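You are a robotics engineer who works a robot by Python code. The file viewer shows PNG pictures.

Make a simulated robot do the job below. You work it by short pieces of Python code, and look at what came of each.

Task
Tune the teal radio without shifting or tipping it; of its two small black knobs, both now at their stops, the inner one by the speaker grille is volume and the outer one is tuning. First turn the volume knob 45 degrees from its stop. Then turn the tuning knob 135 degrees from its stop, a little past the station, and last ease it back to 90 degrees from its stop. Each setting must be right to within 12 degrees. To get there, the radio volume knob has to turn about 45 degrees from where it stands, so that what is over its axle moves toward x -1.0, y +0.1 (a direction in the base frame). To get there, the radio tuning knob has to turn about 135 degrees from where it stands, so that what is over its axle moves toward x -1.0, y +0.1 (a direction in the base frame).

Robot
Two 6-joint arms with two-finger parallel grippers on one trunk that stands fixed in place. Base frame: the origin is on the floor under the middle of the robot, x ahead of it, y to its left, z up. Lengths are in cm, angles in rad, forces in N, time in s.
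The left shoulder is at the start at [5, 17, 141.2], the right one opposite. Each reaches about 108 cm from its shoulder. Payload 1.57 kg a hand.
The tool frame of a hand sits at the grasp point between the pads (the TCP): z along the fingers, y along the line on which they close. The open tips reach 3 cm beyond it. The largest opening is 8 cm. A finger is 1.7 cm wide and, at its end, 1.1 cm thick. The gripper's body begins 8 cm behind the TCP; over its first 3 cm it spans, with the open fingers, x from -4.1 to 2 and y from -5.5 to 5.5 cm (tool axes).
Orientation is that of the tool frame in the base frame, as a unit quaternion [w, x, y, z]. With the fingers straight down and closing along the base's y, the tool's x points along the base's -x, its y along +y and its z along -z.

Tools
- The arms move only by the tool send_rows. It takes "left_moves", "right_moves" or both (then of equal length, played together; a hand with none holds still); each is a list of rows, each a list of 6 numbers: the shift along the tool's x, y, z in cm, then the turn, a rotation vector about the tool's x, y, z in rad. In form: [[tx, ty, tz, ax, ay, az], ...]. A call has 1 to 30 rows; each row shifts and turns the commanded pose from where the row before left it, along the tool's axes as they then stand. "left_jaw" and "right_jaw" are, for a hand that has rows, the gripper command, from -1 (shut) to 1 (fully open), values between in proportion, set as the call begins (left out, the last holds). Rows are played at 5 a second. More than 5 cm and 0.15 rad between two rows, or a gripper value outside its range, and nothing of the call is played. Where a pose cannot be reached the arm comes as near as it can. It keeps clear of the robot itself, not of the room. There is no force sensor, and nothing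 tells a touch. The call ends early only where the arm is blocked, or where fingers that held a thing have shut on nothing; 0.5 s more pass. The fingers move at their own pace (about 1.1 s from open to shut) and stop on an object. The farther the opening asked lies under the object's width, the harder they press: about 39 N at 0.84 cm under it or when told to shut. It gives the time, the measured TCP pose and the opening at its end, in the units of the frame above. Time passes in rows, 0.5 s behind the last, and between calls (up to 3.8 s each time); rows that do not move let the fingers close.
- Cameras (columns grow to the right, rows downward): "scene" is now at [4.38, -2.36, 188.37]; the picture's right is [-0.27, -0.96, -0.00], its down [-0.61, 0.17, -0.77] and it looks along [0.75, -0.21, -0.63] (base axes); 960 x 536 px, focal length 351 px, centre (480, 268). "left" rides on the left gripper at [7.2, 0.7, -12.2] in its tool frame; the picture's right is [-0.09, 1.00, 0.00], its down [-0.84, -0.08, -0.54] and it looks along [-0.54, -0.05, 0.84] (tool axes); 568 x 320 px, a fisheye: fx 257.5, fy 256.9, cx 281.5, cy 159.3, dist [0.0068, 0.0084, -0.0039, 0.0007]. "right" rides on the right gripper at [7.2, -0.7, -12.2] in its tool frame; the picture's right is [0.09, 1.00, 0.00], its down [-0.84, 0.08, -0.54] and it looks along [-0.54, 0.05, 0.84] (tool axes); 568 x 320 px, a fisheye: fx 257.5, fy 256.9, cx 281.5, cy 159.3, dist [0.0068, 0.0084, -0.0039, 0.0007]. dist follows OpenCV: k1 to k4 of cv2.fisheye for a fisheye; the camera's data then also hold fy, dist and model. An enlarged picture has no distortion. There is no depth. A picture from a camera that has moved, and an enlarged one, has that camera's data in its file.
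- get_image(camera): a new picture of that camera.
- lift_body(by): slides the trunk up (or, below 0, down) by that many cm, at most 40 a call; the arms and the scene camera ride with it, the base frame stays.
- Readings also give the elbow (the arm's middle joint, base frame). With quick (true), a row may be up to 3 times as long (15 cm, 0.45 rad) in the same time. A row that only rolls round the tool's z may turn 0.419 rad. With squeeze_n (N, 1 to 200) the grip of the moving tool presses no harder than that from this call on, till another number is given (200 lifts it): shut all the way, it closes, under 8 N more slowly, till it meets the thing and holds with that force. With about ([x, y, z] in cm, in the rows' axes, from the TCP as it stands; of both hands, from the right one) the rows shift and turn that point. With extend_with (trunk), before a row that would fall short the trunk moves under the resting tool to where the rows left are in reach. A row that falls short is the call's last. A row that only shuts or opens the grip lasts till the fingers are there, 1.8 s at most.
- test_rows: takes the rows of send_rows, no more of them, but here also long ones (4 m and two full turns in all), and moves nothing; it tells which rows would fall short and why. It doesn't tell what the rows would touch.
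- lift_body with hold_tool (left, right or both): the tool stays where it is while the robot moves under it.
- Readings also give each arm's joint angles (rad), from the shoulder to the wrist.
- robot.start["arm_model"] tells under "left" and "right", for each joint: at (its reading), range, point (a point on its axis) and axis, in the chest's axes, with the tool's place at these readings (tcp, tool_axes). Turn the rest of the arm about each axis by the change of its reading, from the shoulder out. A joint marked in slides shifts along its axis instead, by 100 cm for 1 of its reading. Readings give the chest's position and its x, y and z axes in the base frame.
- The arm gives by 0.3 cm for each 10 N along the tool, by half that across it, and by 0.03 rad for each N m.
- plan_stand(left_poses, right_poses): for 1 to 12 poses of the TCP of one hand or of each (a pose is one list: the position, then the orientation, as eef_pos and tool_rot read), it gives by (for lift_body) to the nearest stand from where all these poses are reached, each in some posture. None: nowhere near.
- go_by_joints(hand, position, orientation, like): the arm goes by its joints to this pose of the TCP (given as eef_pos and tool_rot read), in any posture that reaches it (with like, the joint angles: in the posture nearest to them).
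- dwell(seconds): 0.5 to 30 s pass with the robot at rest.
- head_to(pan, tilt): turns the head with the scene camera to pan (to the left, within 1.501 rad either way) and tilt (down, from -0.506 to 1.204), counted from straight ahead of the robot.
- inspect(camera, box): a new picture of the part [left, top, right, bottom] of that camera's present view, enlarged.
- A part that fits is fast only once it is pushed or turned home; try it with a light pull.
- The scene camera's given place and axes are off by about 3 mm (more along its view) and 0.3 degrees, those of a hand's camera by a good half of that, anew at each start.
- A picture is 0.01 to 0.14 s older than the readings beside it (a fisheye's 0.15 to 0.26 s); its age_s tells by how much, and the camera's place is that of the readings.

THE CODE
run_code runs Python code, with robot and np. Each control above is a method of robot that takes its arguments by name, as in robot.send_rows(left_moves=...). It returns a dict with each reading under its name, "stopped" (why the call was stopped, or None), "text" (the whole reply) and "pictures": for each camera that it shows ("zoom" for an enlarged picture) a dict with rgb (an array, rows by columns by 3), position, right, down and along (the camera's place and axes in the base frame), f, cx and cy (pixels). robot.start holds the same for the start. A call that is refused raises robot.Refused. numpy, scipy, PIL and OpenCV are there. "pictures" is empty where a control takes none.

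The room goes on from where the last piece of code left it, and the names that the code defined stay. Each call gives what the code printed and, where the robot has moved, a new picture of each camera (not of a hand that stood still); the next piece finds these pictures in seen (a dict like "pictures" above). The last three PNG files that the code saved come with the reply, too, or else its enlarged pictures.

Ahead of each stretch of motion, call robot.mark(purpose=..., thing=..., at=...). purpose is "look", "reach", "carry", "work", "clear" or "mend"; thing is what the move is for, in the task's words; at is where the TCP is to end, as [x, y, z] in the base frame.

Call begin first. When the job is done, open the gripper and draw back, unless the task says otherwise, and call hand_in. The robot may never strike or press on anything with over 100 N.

Request:
begin()

```text
The code runs in /workdir/runs/start0.
time_s: 0.0
left_eef_pos: [79.41, 17.03, 119.12]
left_tool_rot: [0.0, 0.0, 1.0, 0.001]
left_width: 8.01
left_joint angles: [0.0, 0.0, 0.147, 0.197, 0.0, -1.571, 0.0]
left_elbow: [69.3, 17.26, 141.07]
right_eef_pos: [67.96, -44.02, 118.98]
right_tool_rot: [0.0, 0.0, 1.0, 0.0]
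right_width: 8.02
right_joint angles: [0.407, 0.0, 0.126, 0.159, 0.0, -1.571, -0.405]
right_elbow: [58.71, -40.22, 141.05]
trunk travel left (down, up): [-91.7, 5.3]
chest position: [0.16, 0.0, 141.23]
chest axes: [[1.0, 0.0, -0.0008], [0.0, 1.0, 0.0004], [0.0008, -0.0004, 1.0]]
head pan, tilt: [-0.272, 0.686]
at 0 s; pictures: scene, right, left
```

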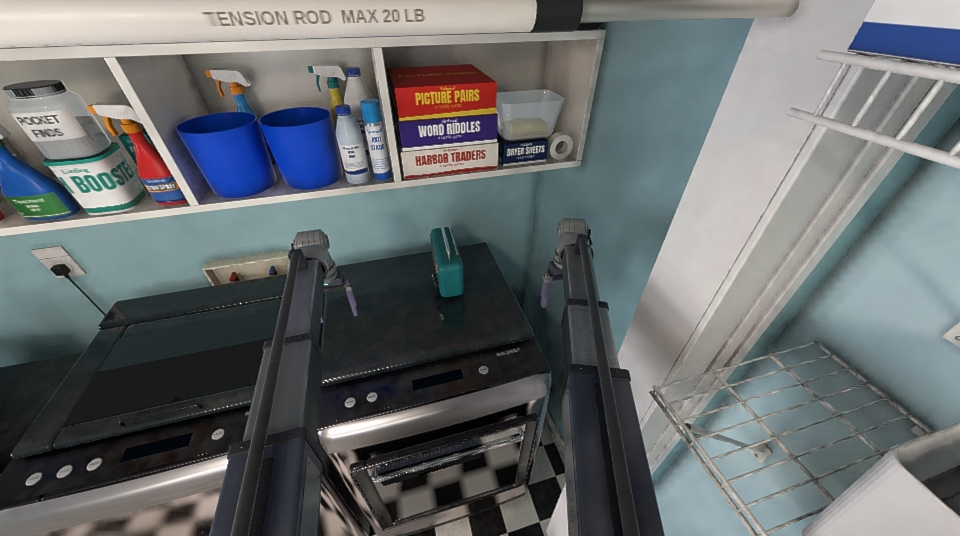

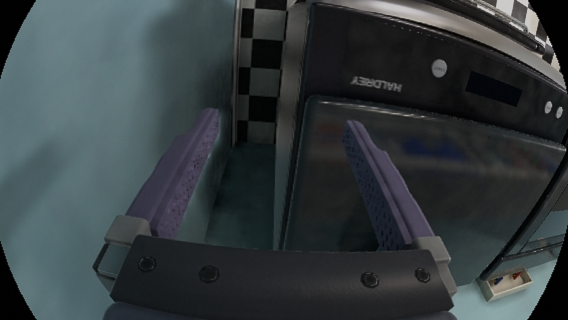

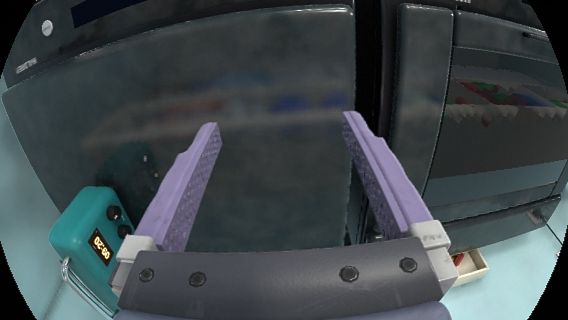

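```python
print(robot.start.keys())
print(robot.start["arm_model"])
for k,v in robot.start["pictures"].items():
    print(k,{a:b for a,b in v.items() if a!='rgb'})
z1=robot.inspect(camera="scene",box=[400,210,500,310])
z2=robot.inspect(camera="left",box=[30,170,170,320])
for z in (z1,z2):
    print(z['text']); print({a:b for a,b in z['pictures']['zoom'].items() if a!='rgb'}, z['pictures']['zoom']['rgb'].shape)
```

```text
dict_keys(['stopped', 'text', 'time_s', 'left_eef_pos', 'left_tool_rot', 'left_width', 'left_joint angles', 'left_elbow', 'right_eef_pos', 'right_tool_rot', 'right_width', 'right_joint angles', 'right_elbow', 'trunk travel left (down, up)', 'chest position', 'chest axes', 'head pan, tilt', 'pictures', 'arm_model'])
{'left': {'at': [0.0, 0.0, 0.14608, 0.19652, 0.0, -1.5708, 0.0], 'range': [[-1.8675, 1.8675], [0.0, 0.0], [0.0, 0.24435], [0.0, 0.24435], [-2.86234, 2.86234], [-2.00713, 2.00713], [-3.00197, 3.00197]], 'point': [[4.9, 17.05, -10.93], [4.89, 17.05, 0.07], [47.49, 17.05, 0.1], [69.15, 17.05, 0.12], [69.15, 17.05, 0.12], [79.15, 17.05, 0.12], [79.15, 17.05, -6.38]], 'axis': [[-0.0008, 0.0004, 1.0], [0.0, 0.0, 0.0], [1.0, 0.0, 0.0008], [1.0, 0.0, 0.0008], [-1.0, 0.0, -0.0008], [0.0, -1.0, 0.0003], [-0.0007, 0.0003, 1.0]], 'slides': [False, False, True, True, False, False, False], 'tcp': [79.16, 17.05, -21.88], 'tool_axes': [[-1.0, 0.0, -0.0007], [0.0, 1.0, -0.0003], [0.0007, -0.0003, -1.0]]}, 'right': {'at': [0.40579, 0.0, 0.12514, 0.15935, 0.0, -1.5708, -0.40579], 'range': [[-1.8675, 1.8675], [0.0, 0.0], [0.0, 0.24435], [0.0, 0.24435], [-2.86234, 2.86234], [-2.00713, 2.00713], [-3.00197, 3.00197]], 'point': [[4.9, -16.95, -10.92], [4.89, -16.95, 0.08], [42.12, -32.95, 0.11], [58.61, -40.03, 0.13], [58.61, -40.03, 0.13], [67.79, -43.98, 0.14], [67.8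, -43.98, -6.36]], 'axis': [[0.0008, -0.0004, -1.0], [0.0, 0.0, 0.0], [0.9188, -0.3948, 0.0009], [0.9188, -0.3948, 0.0009], [0.9188, -0.3948, 0.0009], [-0.3948, -0.9188, 0.0001], [0.0008, -0.0004, -1.0]], 'slides': [False, False, True, True, False, False, False], 'tcp': [67.81, -43.99, -21.86], 'tool_axes': [[-1.0, 0.0001, -0.0008], [0.0001, 1.0, -0.0004], [0.0008, -0.0004, -1.0]]}}
scene {'position': array([  4.38,  -2.36, 188.37]), 'right': array([-2.683e-01, -9.633e-01, -2.000e-04]), 'down': array([-0.6102,  0.1701, -0.7738]), 'along': array([ 0.7455, -0.2075, -0.6334]), 'f': 351.0, 'cx': 480.0, 'cy': 268.0, 'age_s': 0.037}
right {'position': array([ 60.71, -44.84, 131.26]), 'right': array([-9.190e-02,  9.958e-01, -1.000e-04]), 'down': array([0.8379, 0.0774, 0.5404]), 'along': array([ 0.538 ,  0.0495, -0.8415]), 'f': 257.5, 'cx': 281.5, 'cy': 159.3, 'fy': 256.9, 'dist': array([ 0.0068,  0.0084, -0.0039,  0.0007]), 'model': 'fisheye', 'age_s': 0.205}
left {'position': array([ 72.2 ,  17.66, 131.34]), 'right': array([9.240e-02, 9.958e-01, 6.000e-04]), 'down': array([ 0.8375, -0.078 ,  0.5409]), 'along': array([ 0.5386, -0.0495, -0.8412]), 'f': 257.5, 'cx': 281.5, 'cy': 159.3, 'fy': 256.9, 'dist': array([ 0.0068,  0.0084, -0.0039,  0.0007]), 'model': 'fisheye', 'age_s': 0.174}
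5.36 times; it has an f, cx and cy of its own
{'position': array([  4.38,  -2.36, 188.37]), 'right': array([-2.683e-01, -9.633e-01, -2.000e-04]), 'down': array([-0.6102,  0.1701, -0.7738]), 'along': array([ 0.7455, -0.2075, -0.6334]), 'f': 1881.2, 'cx': 640.8, 'cy': 310.9, 'age_s': 0.037} (536, 960, 3)
1.05 times; it has an f, cx and cy of its own
{'position': array([ 72.2 ,  17.66, 131.34]), 'right': array([9.240e-02, 9.958e-01, 6.000e-04]), 'down': array([ 0.8375, -0.078 ,  0.5409]), 'along': array([ 0.5386, -0.0495, -0.8412]), 'f': 270.5, 'cx': 579.8, 'cy': -12.1, 'age_s': 0.174} (568, 568, 3)
at 0 s; pictures: 002_zoom.png, 003_zoom.png
```

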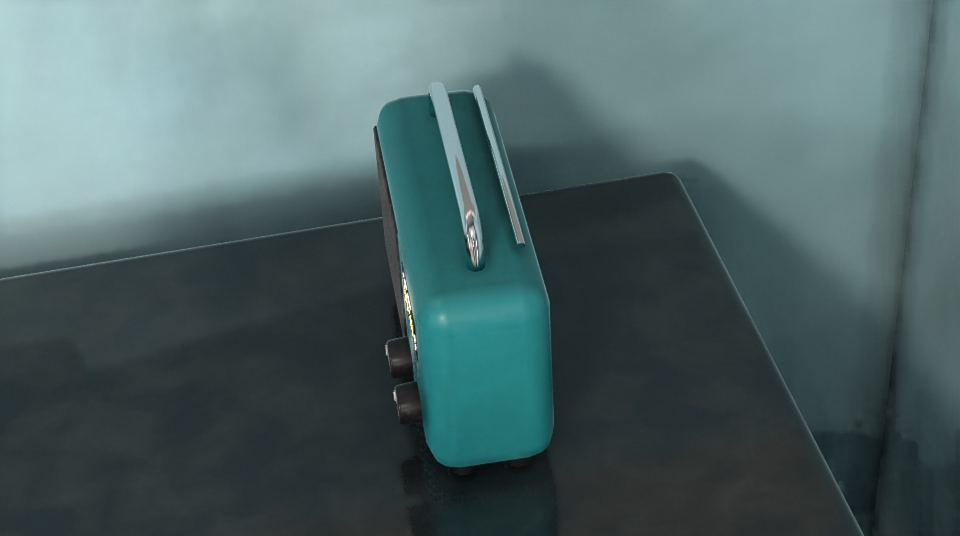

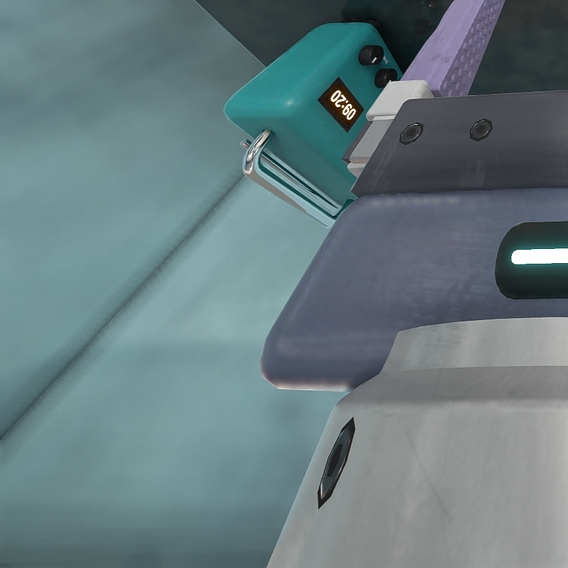

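```python
from PIL import Image
import cv2
z3=robot.inspect(camera="scene",box=[415,255,465,305])
z4=robot.inspect(camera="left",box=[98,196,142,246])
for z in (z3,z4):
    print(z['text']); print({a:b for a,b in z['pictures']['zoom'].items() if a!='rgb'}, z['pictures']['zoom']['rgb'].shape)
```

```text
10.72 times; it has an f, cx and cy of its own
{'position': array([  4.38,  -2.36, 188.37]), 'right': array([-2.683e-01, -9.633e-01, -2.000e-04]), 'down': array([-0.6102,  0.1701, -0.7738]), 'along': array([ 0.7455, -0.2075, -0.6334]), 'f': 3762.5, 'cx': 908.8, 'cy': 139.4, 'age_s': 0.037} (536, 960, 3)
7.46 times; it has an f, cx and cy of its own
{'position': array([ 72.2 ,  17.66, 131.34]), 'right': array([9.240e-02, 9.958e-01, 6.000e-04]), 'down': array([ 0.8375, -0.078 ,  0.5409]), 'along': array([ 0.5386, -0.0495, -0.8412]), 'f': 1919.8, 'cx': 1727.6, 'cy': -278.5, 'age_s': 0.174} (568, 568, 3)
at 0 s; pictures: 004_zoom.png, 005_zoom.png
```

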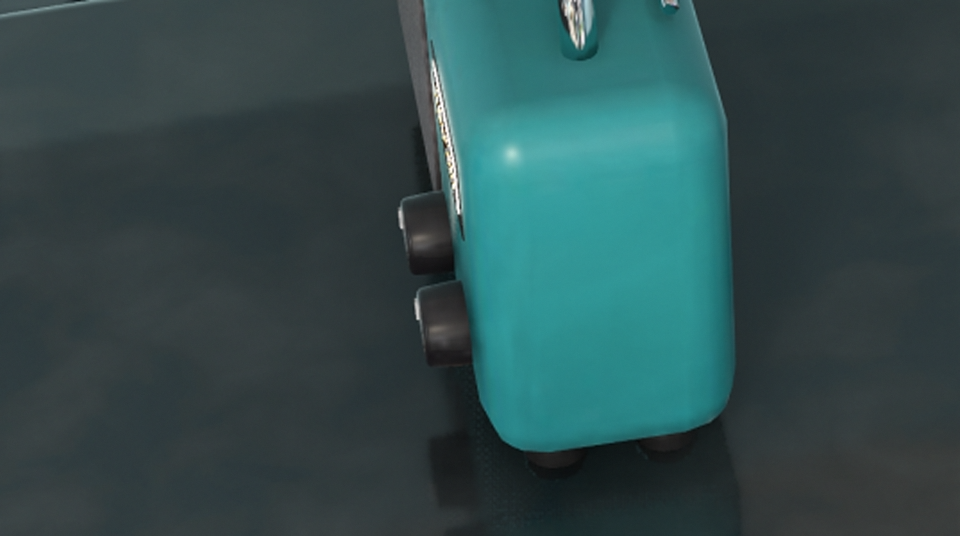

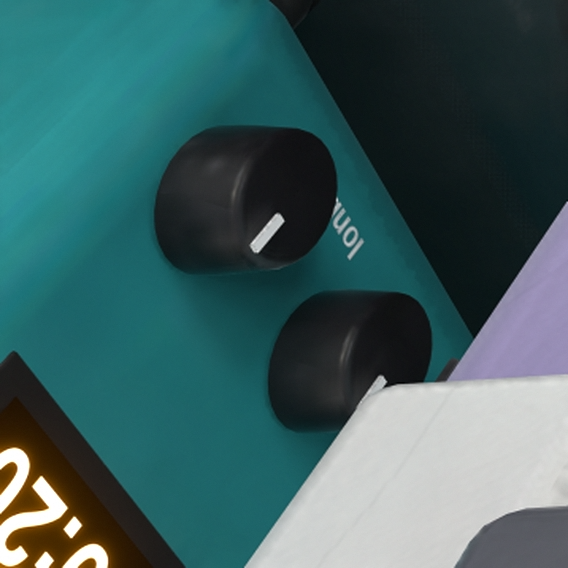

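```python
from scipy.spatial.transform import Rotation as Rot
def ray(p,u,v):
    if p.get('model')=='fisheye':
        K=np.array([[p['f'],0,p['cx']],[0,p['fy'],p['cy']],[0,0,1]])
        x,y=cv2.fisheye.undistortPoints(np.array([[[u,v]]],float),K,np.array(p['dist'],float))[0,0]
    else:
        x,y=(u-p['cx'])/p['f'],(v-p['cy'])/p['f']
    d=p['along']+x*p['right']+y*p['down']
    return np.array(p['position'],float),d/np.linalg.norm(d)
def tri(*rs):
    A=np.zeros((3,3));b=np.zeros(3)
    for o,d in rs:
        M=np.eye(3)-np.outer(d,d);A+=M;b+=M@o
    X=np.linalg.solve(A,b)
    return X,[round(float(np.linalg.norm(np.cross(X-o,d))),2) for o,d in rs]
def proj(p,X):
    X=np.atleast_2d(X)-p['position']
    c=np.stack([X@p['right'],X@p['down'],X@p['along']],1)
    if p.get('model')=='fisheye':
        K=np.array([[p['f'],0,p['cx']],[0,p['fy'],p['cy']],[0,0,1]])
        return cv2.fisheye.projectPoints(c[None],np.zeros(3),np.zeros(3),K,np.array(p['dist'],float))[0][0]
    return np.stack([p['cx']+p['f']*c[:,0]/c[:,2],p['cy']+p['f']*c[:,1]/c[:,2]],1)
def hit(r,P,n):
    o,d=r;return o+d*((np.array(P)-o)@n)/(d@n)
S1=z1['pictures']['zoom'];L1=z2['pictures']['zoom'];S2=z3['pictures']['zoom'];L2=z4['pictures']['zoom']
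np.set_printoptions(precision=3,suppress=True)
print('tun mark',tri(ray(S2,417,308),ray(L2,267,233)))
print('tun mark in',tri(ray(S2,418,319),ray(L2,280,216)))
print('tun mark out',tri(ray(S2,416,298),ray(L2,255,250)))
print('vol mark in',tri(ray(S2,402,229),ray(L2,382,378)))
print('tun face',tri(ray(S2,422,328),ray(L2,289,199)))
print('vol face',tri(ray(S2,406,237),ray(L2,391,360)))
print('foot',tri(ray(S2,556,465),ray(L1,372,20)))
```

```text
tun mark (array([ 96.435, -11.401, 106.805]), [0.06, 0.06])
tun mark in (array([ 96.391, -11.39 , 106.401]), [0.09, 0.09])
tun mark out (array([ 96.486, -11.409, 107.178]), [0.05, 0.05])
vol mark in (array([100.918, -11.631, 106.438]), [0.07, 0.07])
tun face (array([ 96.384, -11.487, 105.985]), [0.08, 0.08])
vol face (array([100.959, -11.739, 105.995]), [0.05, 0.05])
foot (array([ 94.841, -15.278, 100.197]), [0.06, 0.06])
at 0 s; pictures: none, as the robot has not moved
```

```python
z5=robot.inspect(camera="scene",box=[270,220,390,330])
z6=robot.inspect(camera="scene",box=[510,205,630,325])
z7=robot.inspect(camera="scene",box=[280,220,680,536])
```

```text
at 0 s; pictures: 006_zoom.png, 007_zoom.png, 008_zoom.png
```

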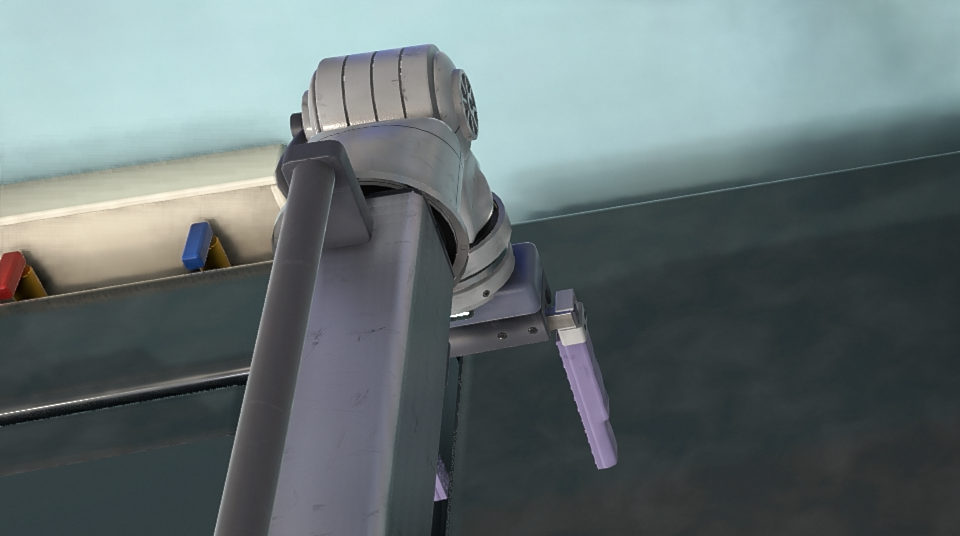

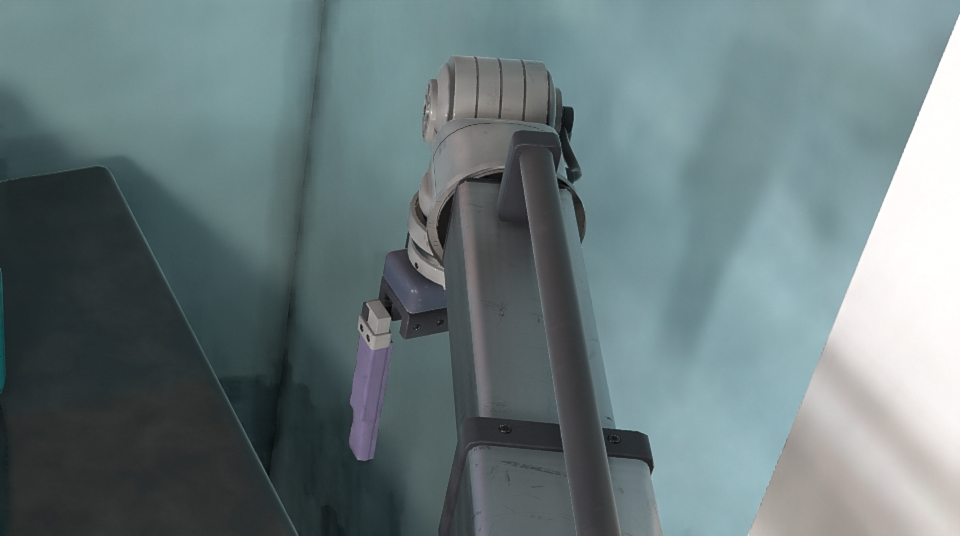

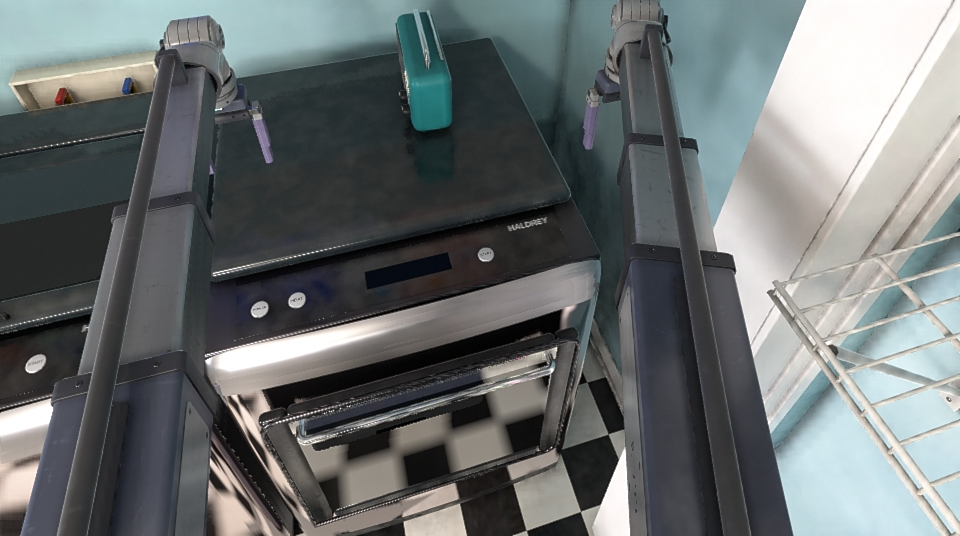

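```python
P0=robot.start['pictures'];S0,R0,L0=P0['scene'],P0['right'],P0['left']
S7=z7['pictures']['zoom']
print('FR corner',tri(ray(S7,568,198),ray(R0,308,98),ray(L0,3,95)))
print('start btn',tri(ray(S7,486,255),ray(R0,439,68),ray(L0,47,28)))
print('btn2',tri(ray(S7,296,300),ray(R0,548,107)))
print('panel FR',tri(ray(S7,600,257),ray(R0,311,4)))
for nm,(u,v) in dict(BR=(490,38),FLish=(215,272),BLish=(235,78)).items():
    print(nm,hit(ray(S7,u,v),[0,0,100],np.array([0,0,1.])))
for nm,(p,u,v) in dict(wallfloor1=(R0,239,10),wallfloor2=(R0,237,140),sk=(S7,592,335),sk2=(S7,622,420),df=(S7,594,530),df2=(S7,625,452)).items():
    print(nm,hit(ray(p,u,v),[0,0,0],np.array([0,0,1.])))
z8=robot.inspect(camera="scene",box=[540,200,960,536])
z9=robot.inspect(camera="right",box=[140,0,400,200])
```

```text
FR corner (array([ 71.995, -39.67 ,  98.1  ]), [0.84, 0.59, 0.53])
start btn (array([ 64.558, -20.569,  96.811]), [0.34, 0.29, 0.29])
btn2 (array([64.545, 12.823, 96.668]), [0.21, 0.21])
panel FR (array([ 59.41 , -40.728,  95.151]), [0.45, 0.45])
BR [124.682 -38.518 100.   ]
FLish [ 71.537  25.3   100.   ]
BLish [125.14   24.054 100.   ]
wallfloor1 [ 60.856 -65.494   0.   ]
wallfloor2 [133.643 -64.248   0.   ]
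sk [ 89.477 -64.22    0.   ]
sk2 [ 63.058 -62.109   0.   ]
df [ 40.658 -43.205   0.   ]
df2 [ 55.101 -59.156  -0.   ]
at 0 s; pictures: 009_zoom.png, 010_zoom.png
```

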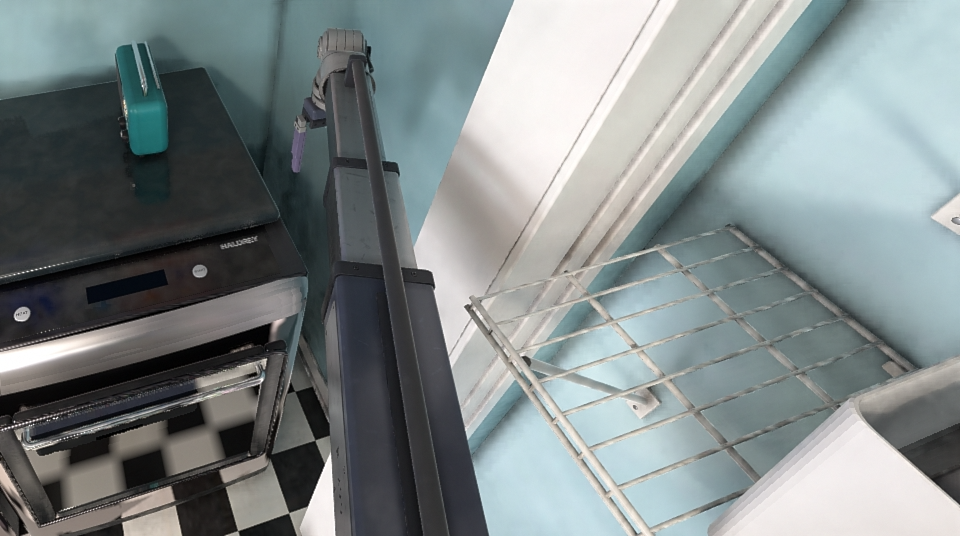

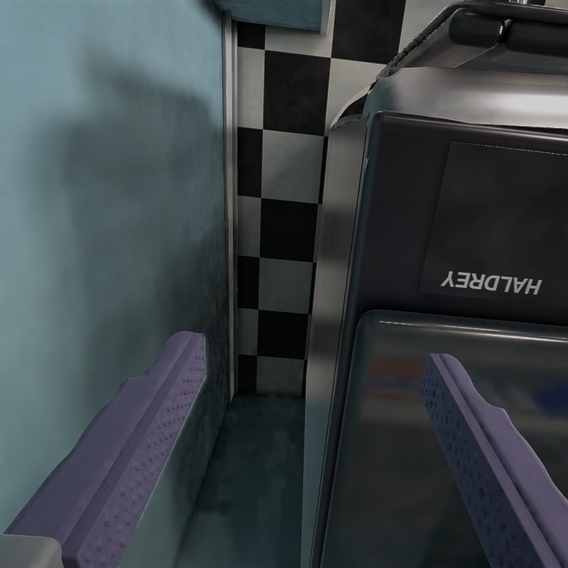

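```python
def save(p,name,scale=1,pts=None,crop=None,gamma=1):
    im=p['rgb'].astype(float)/255
    im=(im**gamma*255).astype(np.uint8)
    x0=y0=0
    if crop: x0,y0,x1,y1=crop; im=im[y0:y1,x0:x1]
    im=cv2.resize(im,None,fx=scale,fy=scale,interpolation=cv2.INTER_CUBIC).copy()
    if pts is not None:
        for u,v in pts:
            cv2.circle(im,(int(round((u-x0+.5)*scale-.5)),int(round((v-y0+.5)*scale-.5))),1,(255,0,0),-1)
    Image.fromarray(im).save(name)
ez=np.array([0,0,1.])
def frame(psi):
    n=np.array([np.sin(psi),np.cos(psi),0]);eu=np.array([np.cos(psi),-np.sin(psi),0]);return n,eu
def circ(C,psi,r,d=0,N=48):
    n,eu=frame(psi);t=np.linspace(0,2*np.pi,N,endpoint=False)
    return np.array(C)-d*n+r*(np.outer(np.cos(t),eu)+np.outer(np.sin(t),ez))
CT=np.array([96.38,-11.47,105.98]);CV=np.array([100.95,-11.74,105.98]);psi=0.06
pts=np.vstack([circ(C,psi,r,d) for C in (CT,CV) for r,d in((1.3,0),(1.45,1.7))])
save(S2,'a.png',2.5,proj(S2,pts),(340,160,620,536),0.6);save(L2,'b.png',1.6,proj(L2,pts),None,0.6)
for dz in (3,6,10,20):
    print(dz,robot.test_rows(left_moves=[[0,0,dz,0,0,0]])['text'])
print(robot.test_rows(left_moves=[[-13,0,0,0,0,0]]+[[-.2,0,0,0,0,0]]*12)['text'])
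```

```text
3 left hand would fall short: row 1 (row 1: the arm can't take that pose from this posture; short by 3.0 cm and 0.0 rad; no clear posture reaches the last pose from here; with extend_with the robot looks for a place from which the rows are in reach)
6 left hand would fall short: row 1 (row 1: the arm can't take that pose from this posture; short by 6.0 cm and 0.0 rad; no clear posture reaches the last pose from here; with extend_with the robot looks for a place from which the rows are in reach)
10 left hand would fall short: row 1 (row 1: the arm can't take that pose from this posture; short by 9.9 cm and 0.0 rad; the last pose is in reach with the trunk moved by -10.0 cm; with extend_with the robot looks for a place from which the rows are in reach)
20 left hand would fall short: row 1 (row 1: the arm can't take that pose from this posture; short by 19.9 cm and 0.0 rad; the last pose is in reach with the trunk moved by -20.0 cm; with extend_with the robot looks for a place from which the rows are in reach)
left hand would fall short: row 3, 4, 5, 6, 7, 8, 9, 10, 11, 12, 13 (row 3: joint 2, 3 at its end (1 is at the shoulder); short by 0.4 cm and 0.0 rad; no clear posture reaches the last pose from here; with extend_with the robot looks for a place from which the rows are in reach)
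at 0 s; pictures: scene, a.png, b.png
```

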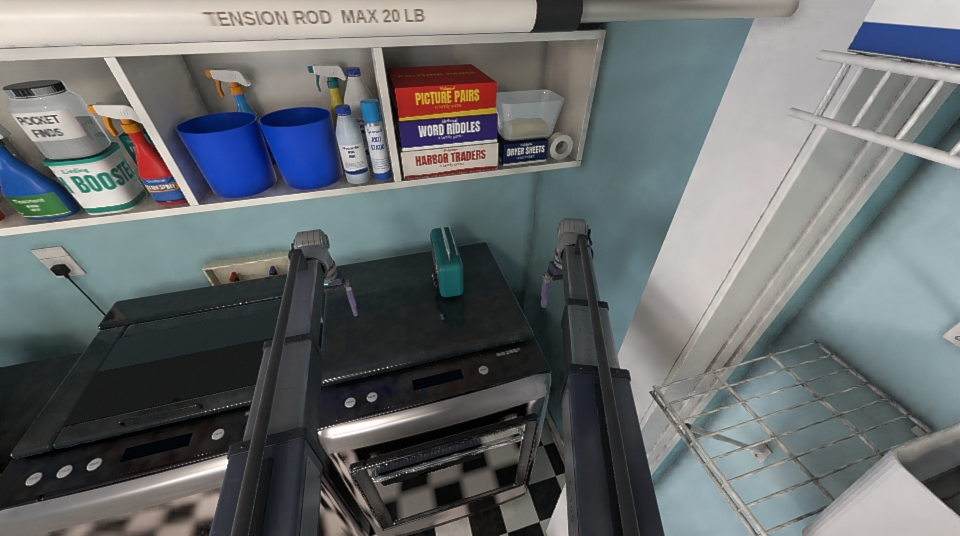

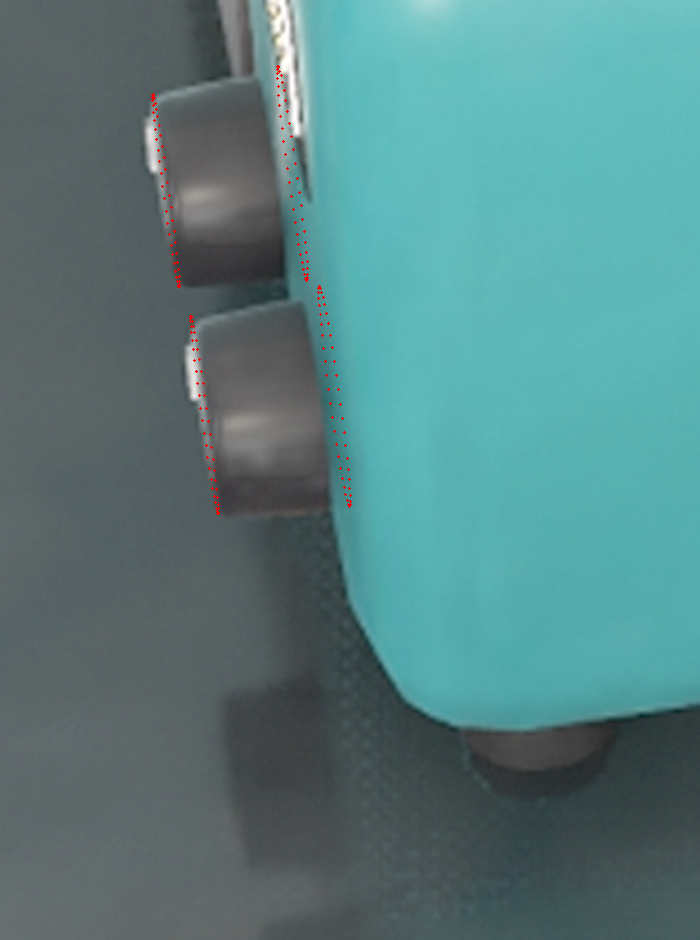

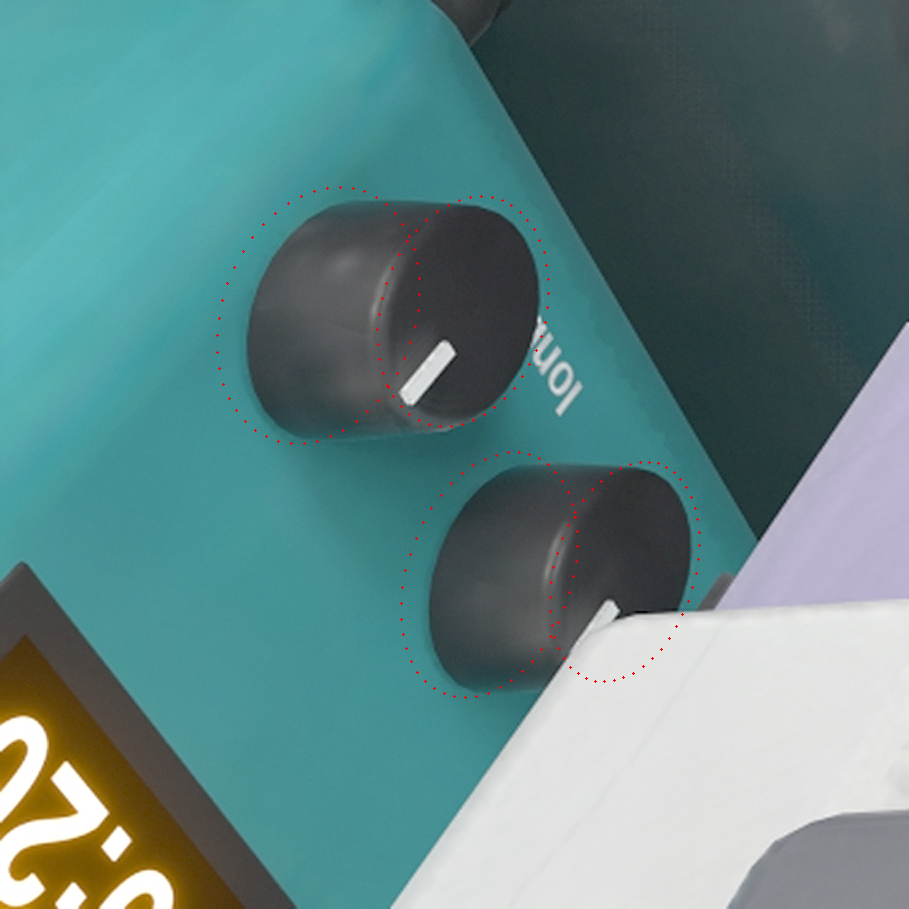

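```python
print(robot.test_rows(left_moves=[[0,0,.1,0,0,0]]*10,right_moves=[[0,0,.1,0,0,0]]*10)['text'])
print(robot.test_rows(left_moves=[[0,0,-.1,0,0,0]]*10)['text'])
print(robot.test_rows(left_moves=[[-12.6,0,0,0,0,0]]+[[-.05,0,0,0,0,0]]*25)['text'])
print(robot.test_rows(left_moves=[[-20,0,0,0,0,0]])['text'])
def q2R(q): return Rot.from_quat([q[1],q[2],q[3],q[0]]).as_matrix()
def R2q(R):
    q=Rot.from_matrix(R).as_quat();return [float(q[3]),float(q[0]),float(q[1]),float(q[2])]
n,eu=frame(psi)
for nm,C in (('T',CT),('V',CV)):
  for th in (0,10,12,14,16,20,24,26,28):
    w=np.cos(np.radians(th))*n-np.sin(np.radians(th))*eu
    R=np.stack([ez,np.cross(-w,ez),-w],1)
    p=C-0.5*n+2.5*w
    W=p+22*w
    r=robot.plan_stand(left_poses=[list(map(float,p))+R2q(R)])
    print(nm,th,W,np.hypot(W[0]-5.06,W[1]-17.05).round(2),r['text'][:150])
# table height by the reflection
print(hit(ray(S2,340+235/2.5,160+782/2.5),CT,eu))
```

```text
left hand would fall short: row 3, 6 (row 3: the arm can't take that pose from this posture; short by 0.3 cm and 0.0 rad; no clear posture reaches the last pose from here; with extend_with the robot looks for a place from which the rows are in reach)
right hand would fall short: row 3, 6 (row 3: the arm can't take that pose from this posture; short by 0.3 cm and 0.0 rad; no clear posture reaches the last pose from here; with extend_with the robot looks for a place from which the rows are in reach)
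left hand would fall short: row 9 (row 9: the arm can't take that pose from this posture; short by 0.3 cm and 0.0 rad; no clear posture reaches the last pose from here; with extend_with the robot looks for a place from which the rows are in reach)
left hand would fall short: row 16, 17, 18, 19, 20, 21, 22, 23, 24, 25, 26 (row 16: joint 2, 3 at its end (1 is at the shoulder); short by 0.3 cm and 0.0 rad; no clear posture reaches the last pose from here; with extend_with the robot looks for a place from which the rows are in reach)
left hand would fall short: row 1 (row 1: joint 2, 3 at its end (1 is at the shoulder); short by 7.0 cm and 0.0 rad; no clear posture reaches the last pose from here; with extend_with the robot looks for a place from which the rows are in reach)
T 0 [ 97.819  12.487 105.98 ] 92.87 by: None
T 10 [ 93.55  12.37 105.98] 88.61 by: None
T 12 [ 92.702  12.258 105.98 ] 87.77 by: None
T 14 [ 91.859  12.116 105.98 ] 86.94 by: None
T 16 [ 91.021  11.944 105.98 ] 86.11 by: None
T 20 [ 89.366  11.514 105.98 ] 84.49 by: None
T 24 [ 87.745  10.97  105.98 ] 82.91 by: None
T 26 [ 86.95   10.656 105.98 ] 82.14 by: None
T 28 [ 86.166  10.314 105.98 ] 81.39 by: None
V 0 [102.389  12.217 105.98 ] 97.45 by: None
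V 10 [ 98.12  12.1  105.98] 93.19 by: None
V 12 [ 97.272  11.988 105.98 ] 92.35 by: None
V 14 [ 96.429  11.846 105.98 ] 91.52 by: None
V 16 [ 95.591  11.674 105.98 ] 90.69 by: None
V 20 [ 93.936  11.244 105.98 ] 89.07 by: None
V 24 [ 92.315  10.7   105.98 ] 87.49 by: None
V 26 [ 91.52   10.386 105.98 ] 86.72 by: None
V 28 [ 90.736  10.044 105.98 ] 85.96 by: None
[ 96.387 -11.35   99.324]
at 0 s; pictures: scene
```

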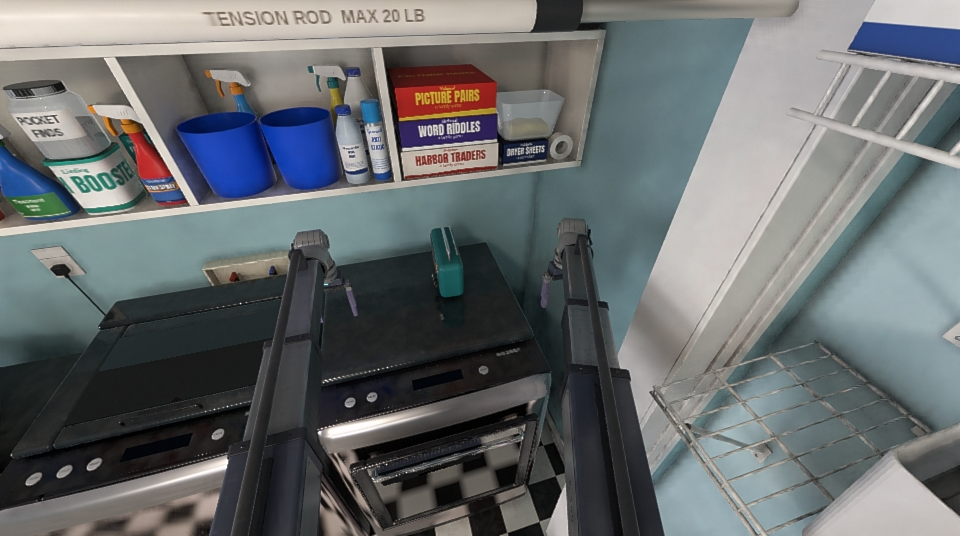

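```python
for s in (.02,.05,.1,.2,.5,-.02,-.05,-.1,-.2,-.5):
    print(s,robot.test_rows(left_moves=[[0,0,s,0,0,0]]*30)['text'][:230])
for s in (.2,.25,.3,.4,.5,.7,1,-.3,-.4,-.5,-.7,-1):
    print(s,robot.test_rows(left_moves=[[0,0,s,0,0,0]])['text'][:150])
print(hit(ray(S2,340+235/2.5,160+782/2.5),CV,eu))
z10=robot.inspect(camera="left",box=[110,90,470,300])
z11=robot.inspect(camera="left",box=[170,100,250,180])
z12=robot.inspect(camera="left",box=[320,95,400,175])
```

```text
0.02 every row is in reach
0.05 every row is in reach
0.1 left hand would fall short: row 3, 6, 21, 24, 30 (row 3: the arm can't take that pose from this posture; short by 0.3 cm and 0.0 rad; no clear posture reaches the last pose from here; with extend_with the robot looks for a place f
0.2 left hand would fall short: row 2, 4, 6, 8, 10, 12, 14, 16, 18, 20, 22, 24, 26, 28, 30 (row 2: the arm can't take that pose from this posture; short by 0.4 cm and 0.0 rad; no clear posture reaches the last pose from here; with ext
0.5 left hand would fall short: row 1, 2, 3, 4, 5, 6, 7, 8, 9, 10, 11, 12, 13, 14, 15, 16, 17, 18, 19, 20, 21, 22, 23, 24, 25, 26, 27, 28, 29, 30 (row 1: the arm can't take that pose from this posture; short by 0.5 cm and 0.0 rad; the
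-0.02 every row is in reach
-0.05 left hand would fall short: row 16 (row 16: the arm can't take that pose from this posture; short by 0.3 cm and 0.0 rad; no clear posture reaches the last pose from here; with extend_with the robot looks for a place from which the
-0.1 left hand would fall short: row 9, 12, 15, 18, 27, 30 (row 9: the arm can't take that pose from this posture; short by 0.3 cm and 0.0 rad; no clear posture reaches the last pose from here; it does with the tool turned by [-0.524, 
-0.2 left hand would fall short: row 2, 4, 6, 8, 10, 12, 14, 16, 18, 20, 22, 24, 26, 28, 30 (row 2: the arm can't take that pose from this posture; short by 0.4 cm and 0.0 rad; no clear posture reaches the last pose from here; with ext
-0.5 left hand would fall short: row 1, 2, 3, 4, 5, 6, 7, 8, 9, 10, 11, 12, 13, 14, 15, 16, 17, 18, 19, 20, 21, 22, 23, 24, 25, 26, 27, 28, 29, 30 (row 1: the arm can't take that pose from this posture; short by 0.5 cm and 0.0 rad; no 
0.2 every row is in reach
0.25 every row is in reach
0.3 every row is in reach
0.4 left hand would fall short: row 1 (row 1: the arm can't take that pose from this posture; short by 0.4 cm and 0.0 rad; no clear posture reaches the la
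0.5 left hand would fall short: row 1 (row 1: the arm can't take that pose from this posture; short by 0.5 cm and 0.0 rad; no clear posture reaches the la
0.7 left hand would fall short: row 1 (row 1: the arm can't take that pose from this posture; short by 0.7 cm and 0.0 rad; no clear posture reaches the la
1 left hand would fall short: row 1 (row 1: the arm can't take that pose from this posture; short by 1.0 cm and 0.0 rad; no clear posture reaches the la
-0.3 left hand would fall short: row 1 (row 1: the arm can't take that pose from this posture; short by 0.3 cm and 0.0 rad; no clear posture reaches the la
-0.4 left hand would fall short: row 1 (row 1: the arm can't take that pose from this posture; short by 0.4 cm and 0.0 rad; no clear posture reaches the la
-0.5 left hand would fall short: row 1 (row 1: the arm can't take that pose from this posture; short by 0.5 cm and 0.0 rad; no clear posture reaches the la
-0.7 left hand would fall short: row 1 (row 1: the arm can't take that pose from this posture; short by 0.7 cm and 0.0 rad; no clear posture reaches the la
-1 left hand would fall short: row 1 (row 1: the arm can't take that pose from this posture; short by 1.0 cm and 0.0 rad; no clear posture reaches the la
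[100.947 -11.795  94.911]
at 0 s; pictures: scene, 062_zoom.png, 063_zoom.png, 064_zoom.png
```

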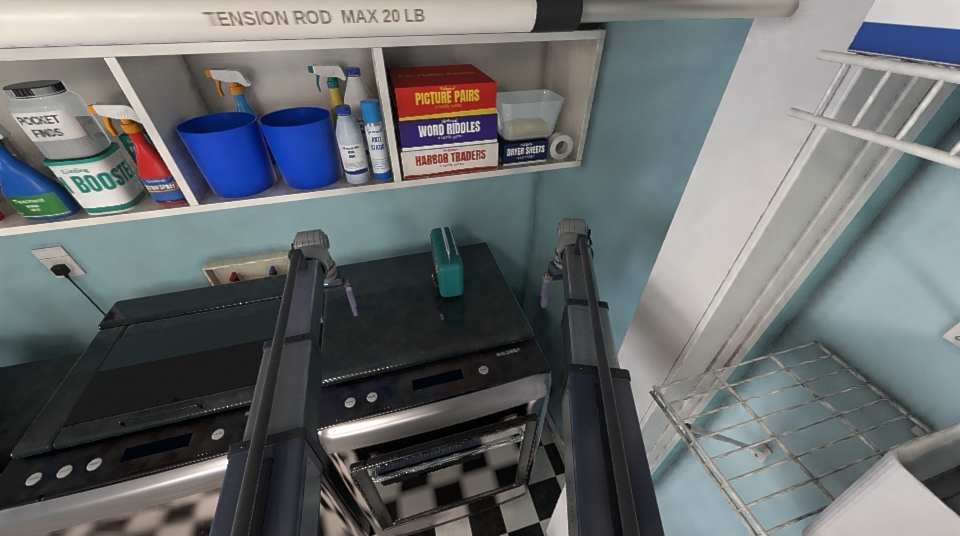

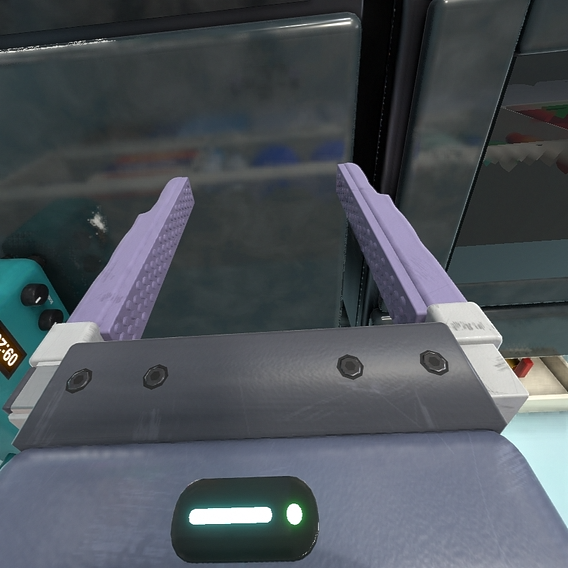

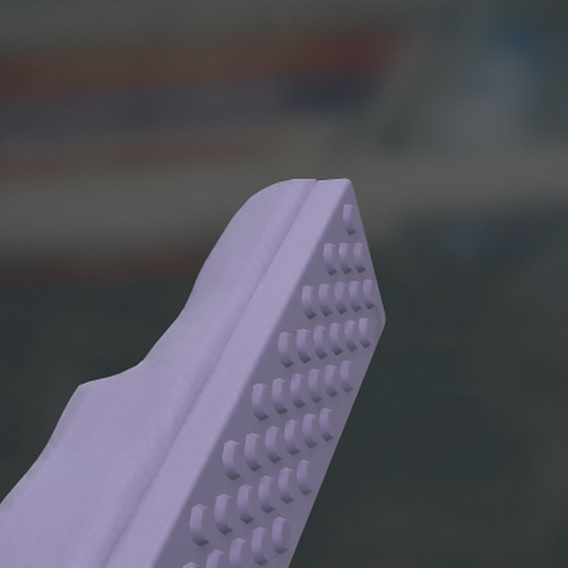

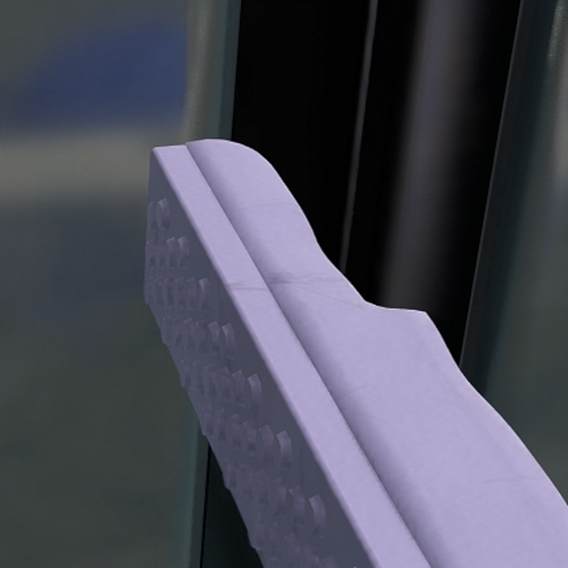

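```python
st=robot.start
pL=np.array(st['left_eef_pos']);RL=q2R(st['left_tool_rot']);pR=np.array(st['right_eef_pos']);RR=q2R(st['right_tool_rot'])
print(st['left_eef_pos'],st['left_tool_rot'],st['left_joint angles'])
def tl(X): return RL.T@(X-pL)
Z10,Z11,Z12=[z['pictures']['zoom'] for z in (z10,z11,z12)]
for p,y,uvs in ((Z11,-4,[(349,179),(385,320),(153,567),(289,567)]),(Z12,4,[(153,148),(144,298),(370,567),(271,567)])):
    for u,v in uvs: print(tl(hit(ray(p,u,v),pL+RL[:,1]*y,RL[:,1])))
print('finger back')
for p,uvs in ((Z11,[(317,180),(290,179),(245,203),(200,268),(140,364),(80,385)]),(Z12,[(187,143),(225,139),(272,165),(320,245),(368,303),(427,312)])):
    for u,v in uvs: print(tl(hit(ray(p,u,v),pL+RL[:,0]*.8,RL[:,0])))
print('body')
for u,v in [(72,344),(447,322),(13,447),(506,428)]: print(tl(hit(ray(Z10,u,v),pL+RL[:,0]*2,RL[:,0])))
Z5=z5['pictures']['zoom'];Z6=z6['pictures']['zoom']
def box(x,y,z,N=12):
    out=[]
    for t in np.linspace(0,1,N):
        for a in (0,1):
            for b in (0,1):
                out+= [[x[0]+t*(x[1]-x[0]),y[a],z[b]],[x[a],y[0]+t*(y[1]-y[0]),z[b]],[x[a],y[b],z[0]+t*(z[1]-z[0])]]
    return np.array(out)
B=box((-4.1,2),(-5.5,5.5),(-8,-11),25)
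save(Z5,'a.png',3,proj(Z5,pL+B@RL.T),(380,160,680,490));save(Z6,'b.png',3,proj(Z6,pR+B@RR.T),(300,170,560,480))
```

```text
[79.41, 17.03, 119.12] [0.0, 0.0, 1.0, 0.001] [0.0, 0.0, 0.147, 0.197, 0.0, -1.571, 0.0]
[ 1.034 -4.     2.267]
[-0.534 -4.     2.283]
[ 0.98  -4.    -3.711]
[-0.593 -4.    -1.701]
[0.766 4.    2.892]
[-0.984  4.     3.014]
[ 0.658  4.    -3.929]
[-0.808  4.    -1.983]
finger back
[ 0.8   -4.512  2.86 ]
[ 0.8   -4.809  2.944]
[ 0.8   -5.134  2.445]
[ 0.8   -5.174  1.075]
[ 0.8   -5.167 -0.634]
[ 0.8   -5.576 -0.903]
[0.8   4.329 2.866]
[0.8   4.708 2.884]
[0.8   4.979 2.161]
[0.8   4.923 0.4  ]
[ 0.8    4.987 -0.695]
[ 0.8    5.379 -0.919]
body
[ 2.    -3.927 -8.334]
[ 2.     3.817 -8.327]
[  2.     -3.857 -10.185]
[  2.      3.72  -10.194]
at 0 s; pictures: a.png, b.png
```

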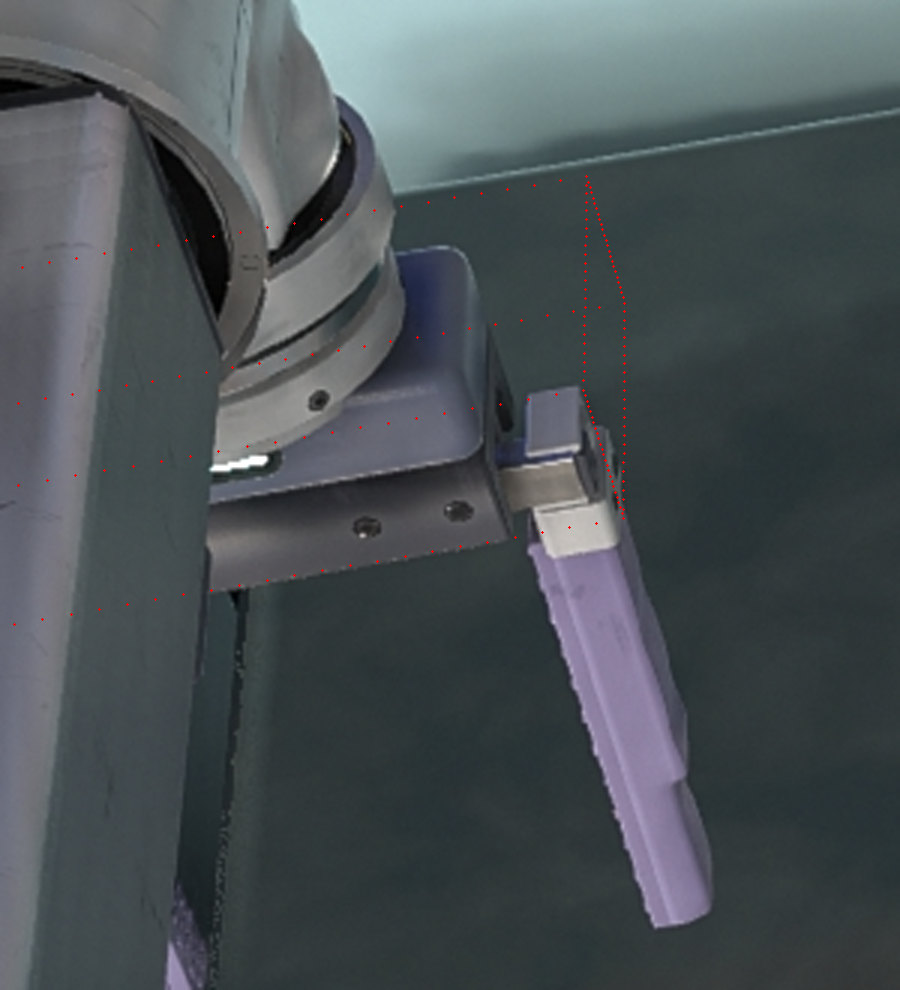

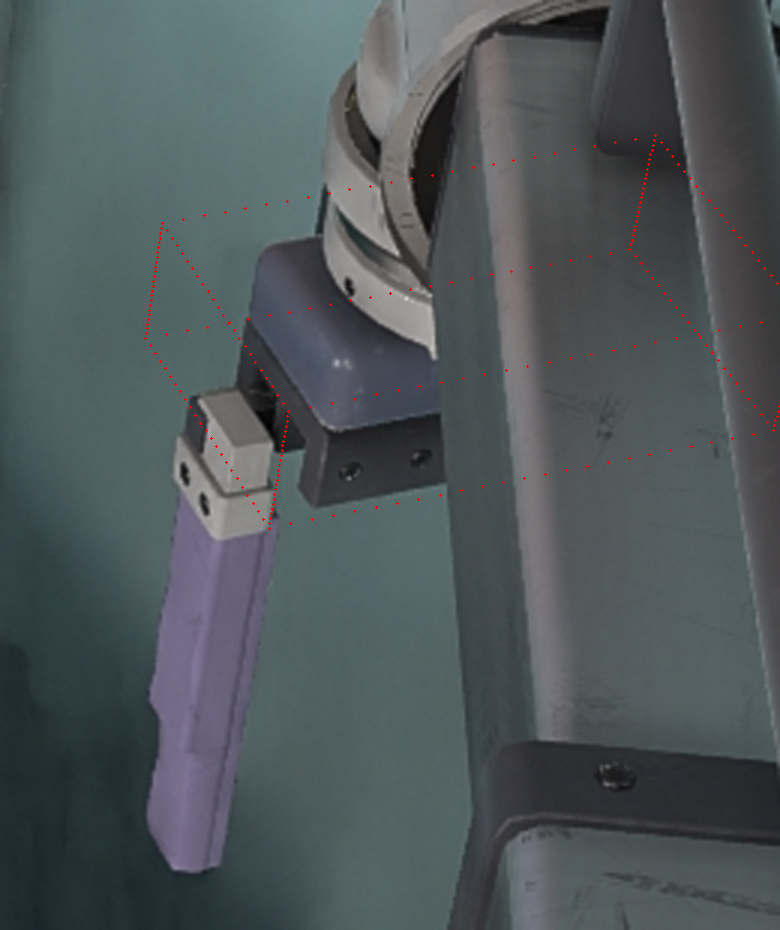

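```python
Z8=z8['pictures']['zoom'];Z9=z9['pictures']['zoom']
print('door top right',tri(ray(Z8,280,347),ray(Z9,455,22)))
ey=np.array([0,1.,0]);ex=np.array([1.,0,0])
for yw in (-55,-60,-65,-70):
    A=hit(ray(Z8,730,228),[0,yw,0],ey);print(yw,A,hit(ray(Z8,470,300),A,ez),hit(ray(Z8,635,535),A,ez))
print('jamb floor',hit(ray(Z9,326,34),[0,0,0],ez),hit(ray(Z9,238,22),[0,0,0],ez))
for uv in ((513,0),(414,245),(660,0),(462,335)):
    print([hit(ray(Z8,*uv),[0,y,0],ey) for y in (-45,-48)])
print('door bottom?',[hit(ray(Z9,400,57),[0,0,z],ez) for z in (20,40,60,80)])
print('door top',[hit(ray(Z8,150,378),[0,0,z],ez) for z in (70,75,80,85)])
z13=robot.inspect(camera="right",box=[270,0,568,120])
```

```text
door top right (array([ 52.181, -33.642,  83.73 ]), [0.77, 0.77])
-55 [ 21.651 -55.    149.897] [ 21.715 -29.075 149.897] [  6.566 -28.664 149.897]
-60 [ 23.291 -60.    146.242] [ 23.361 -31.612 146.242] [  6.774 -31.162 146.242]
-65 [ 24.932 -65.    142.588] [ 25.008 -34.15  142.588] [  6.982 -33.661 142.588]
-70 [ 26.572 -70.    138.934] [ 26.655 -36.687 138.934] [  7.19  -36.159 138.934]
jamb floor [ 40.54  -44.111   0.   ] [ 40.322 -63.923   0.   ]
[array([ 42.817, -45.   , 162.23 ]), array([ 45.521, -48.   , 160.39 ])]
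[array([ 42.9  , -45.   , 123.932]), array([ 45.61 , -48.   , 119.399])]
[array([ 30.601, -45.   , 168.574]), array([ 32.446, -48.   , 167.181])]
[array([ 30.733, -45.   , 121.021]), array([ 32.588, -48.   , 116.282])]
door bottom? [array([ 45.682, -29.428,  20.   ]), array([ 48.383, -32.198,  40.   ]), array([ 51.085, -34.969,  60.   ]), array([ 53.786, -37.739,  80.   ])]
door top [array([60.046, -8.174, 70.   ]), array([57.694, -7.929, 75.   ]), array([55.343, -7.683, 80.   ]), array([52.992, -7.438, 85.   ])]
at 0 s; pictures: 066_zoom.png
```

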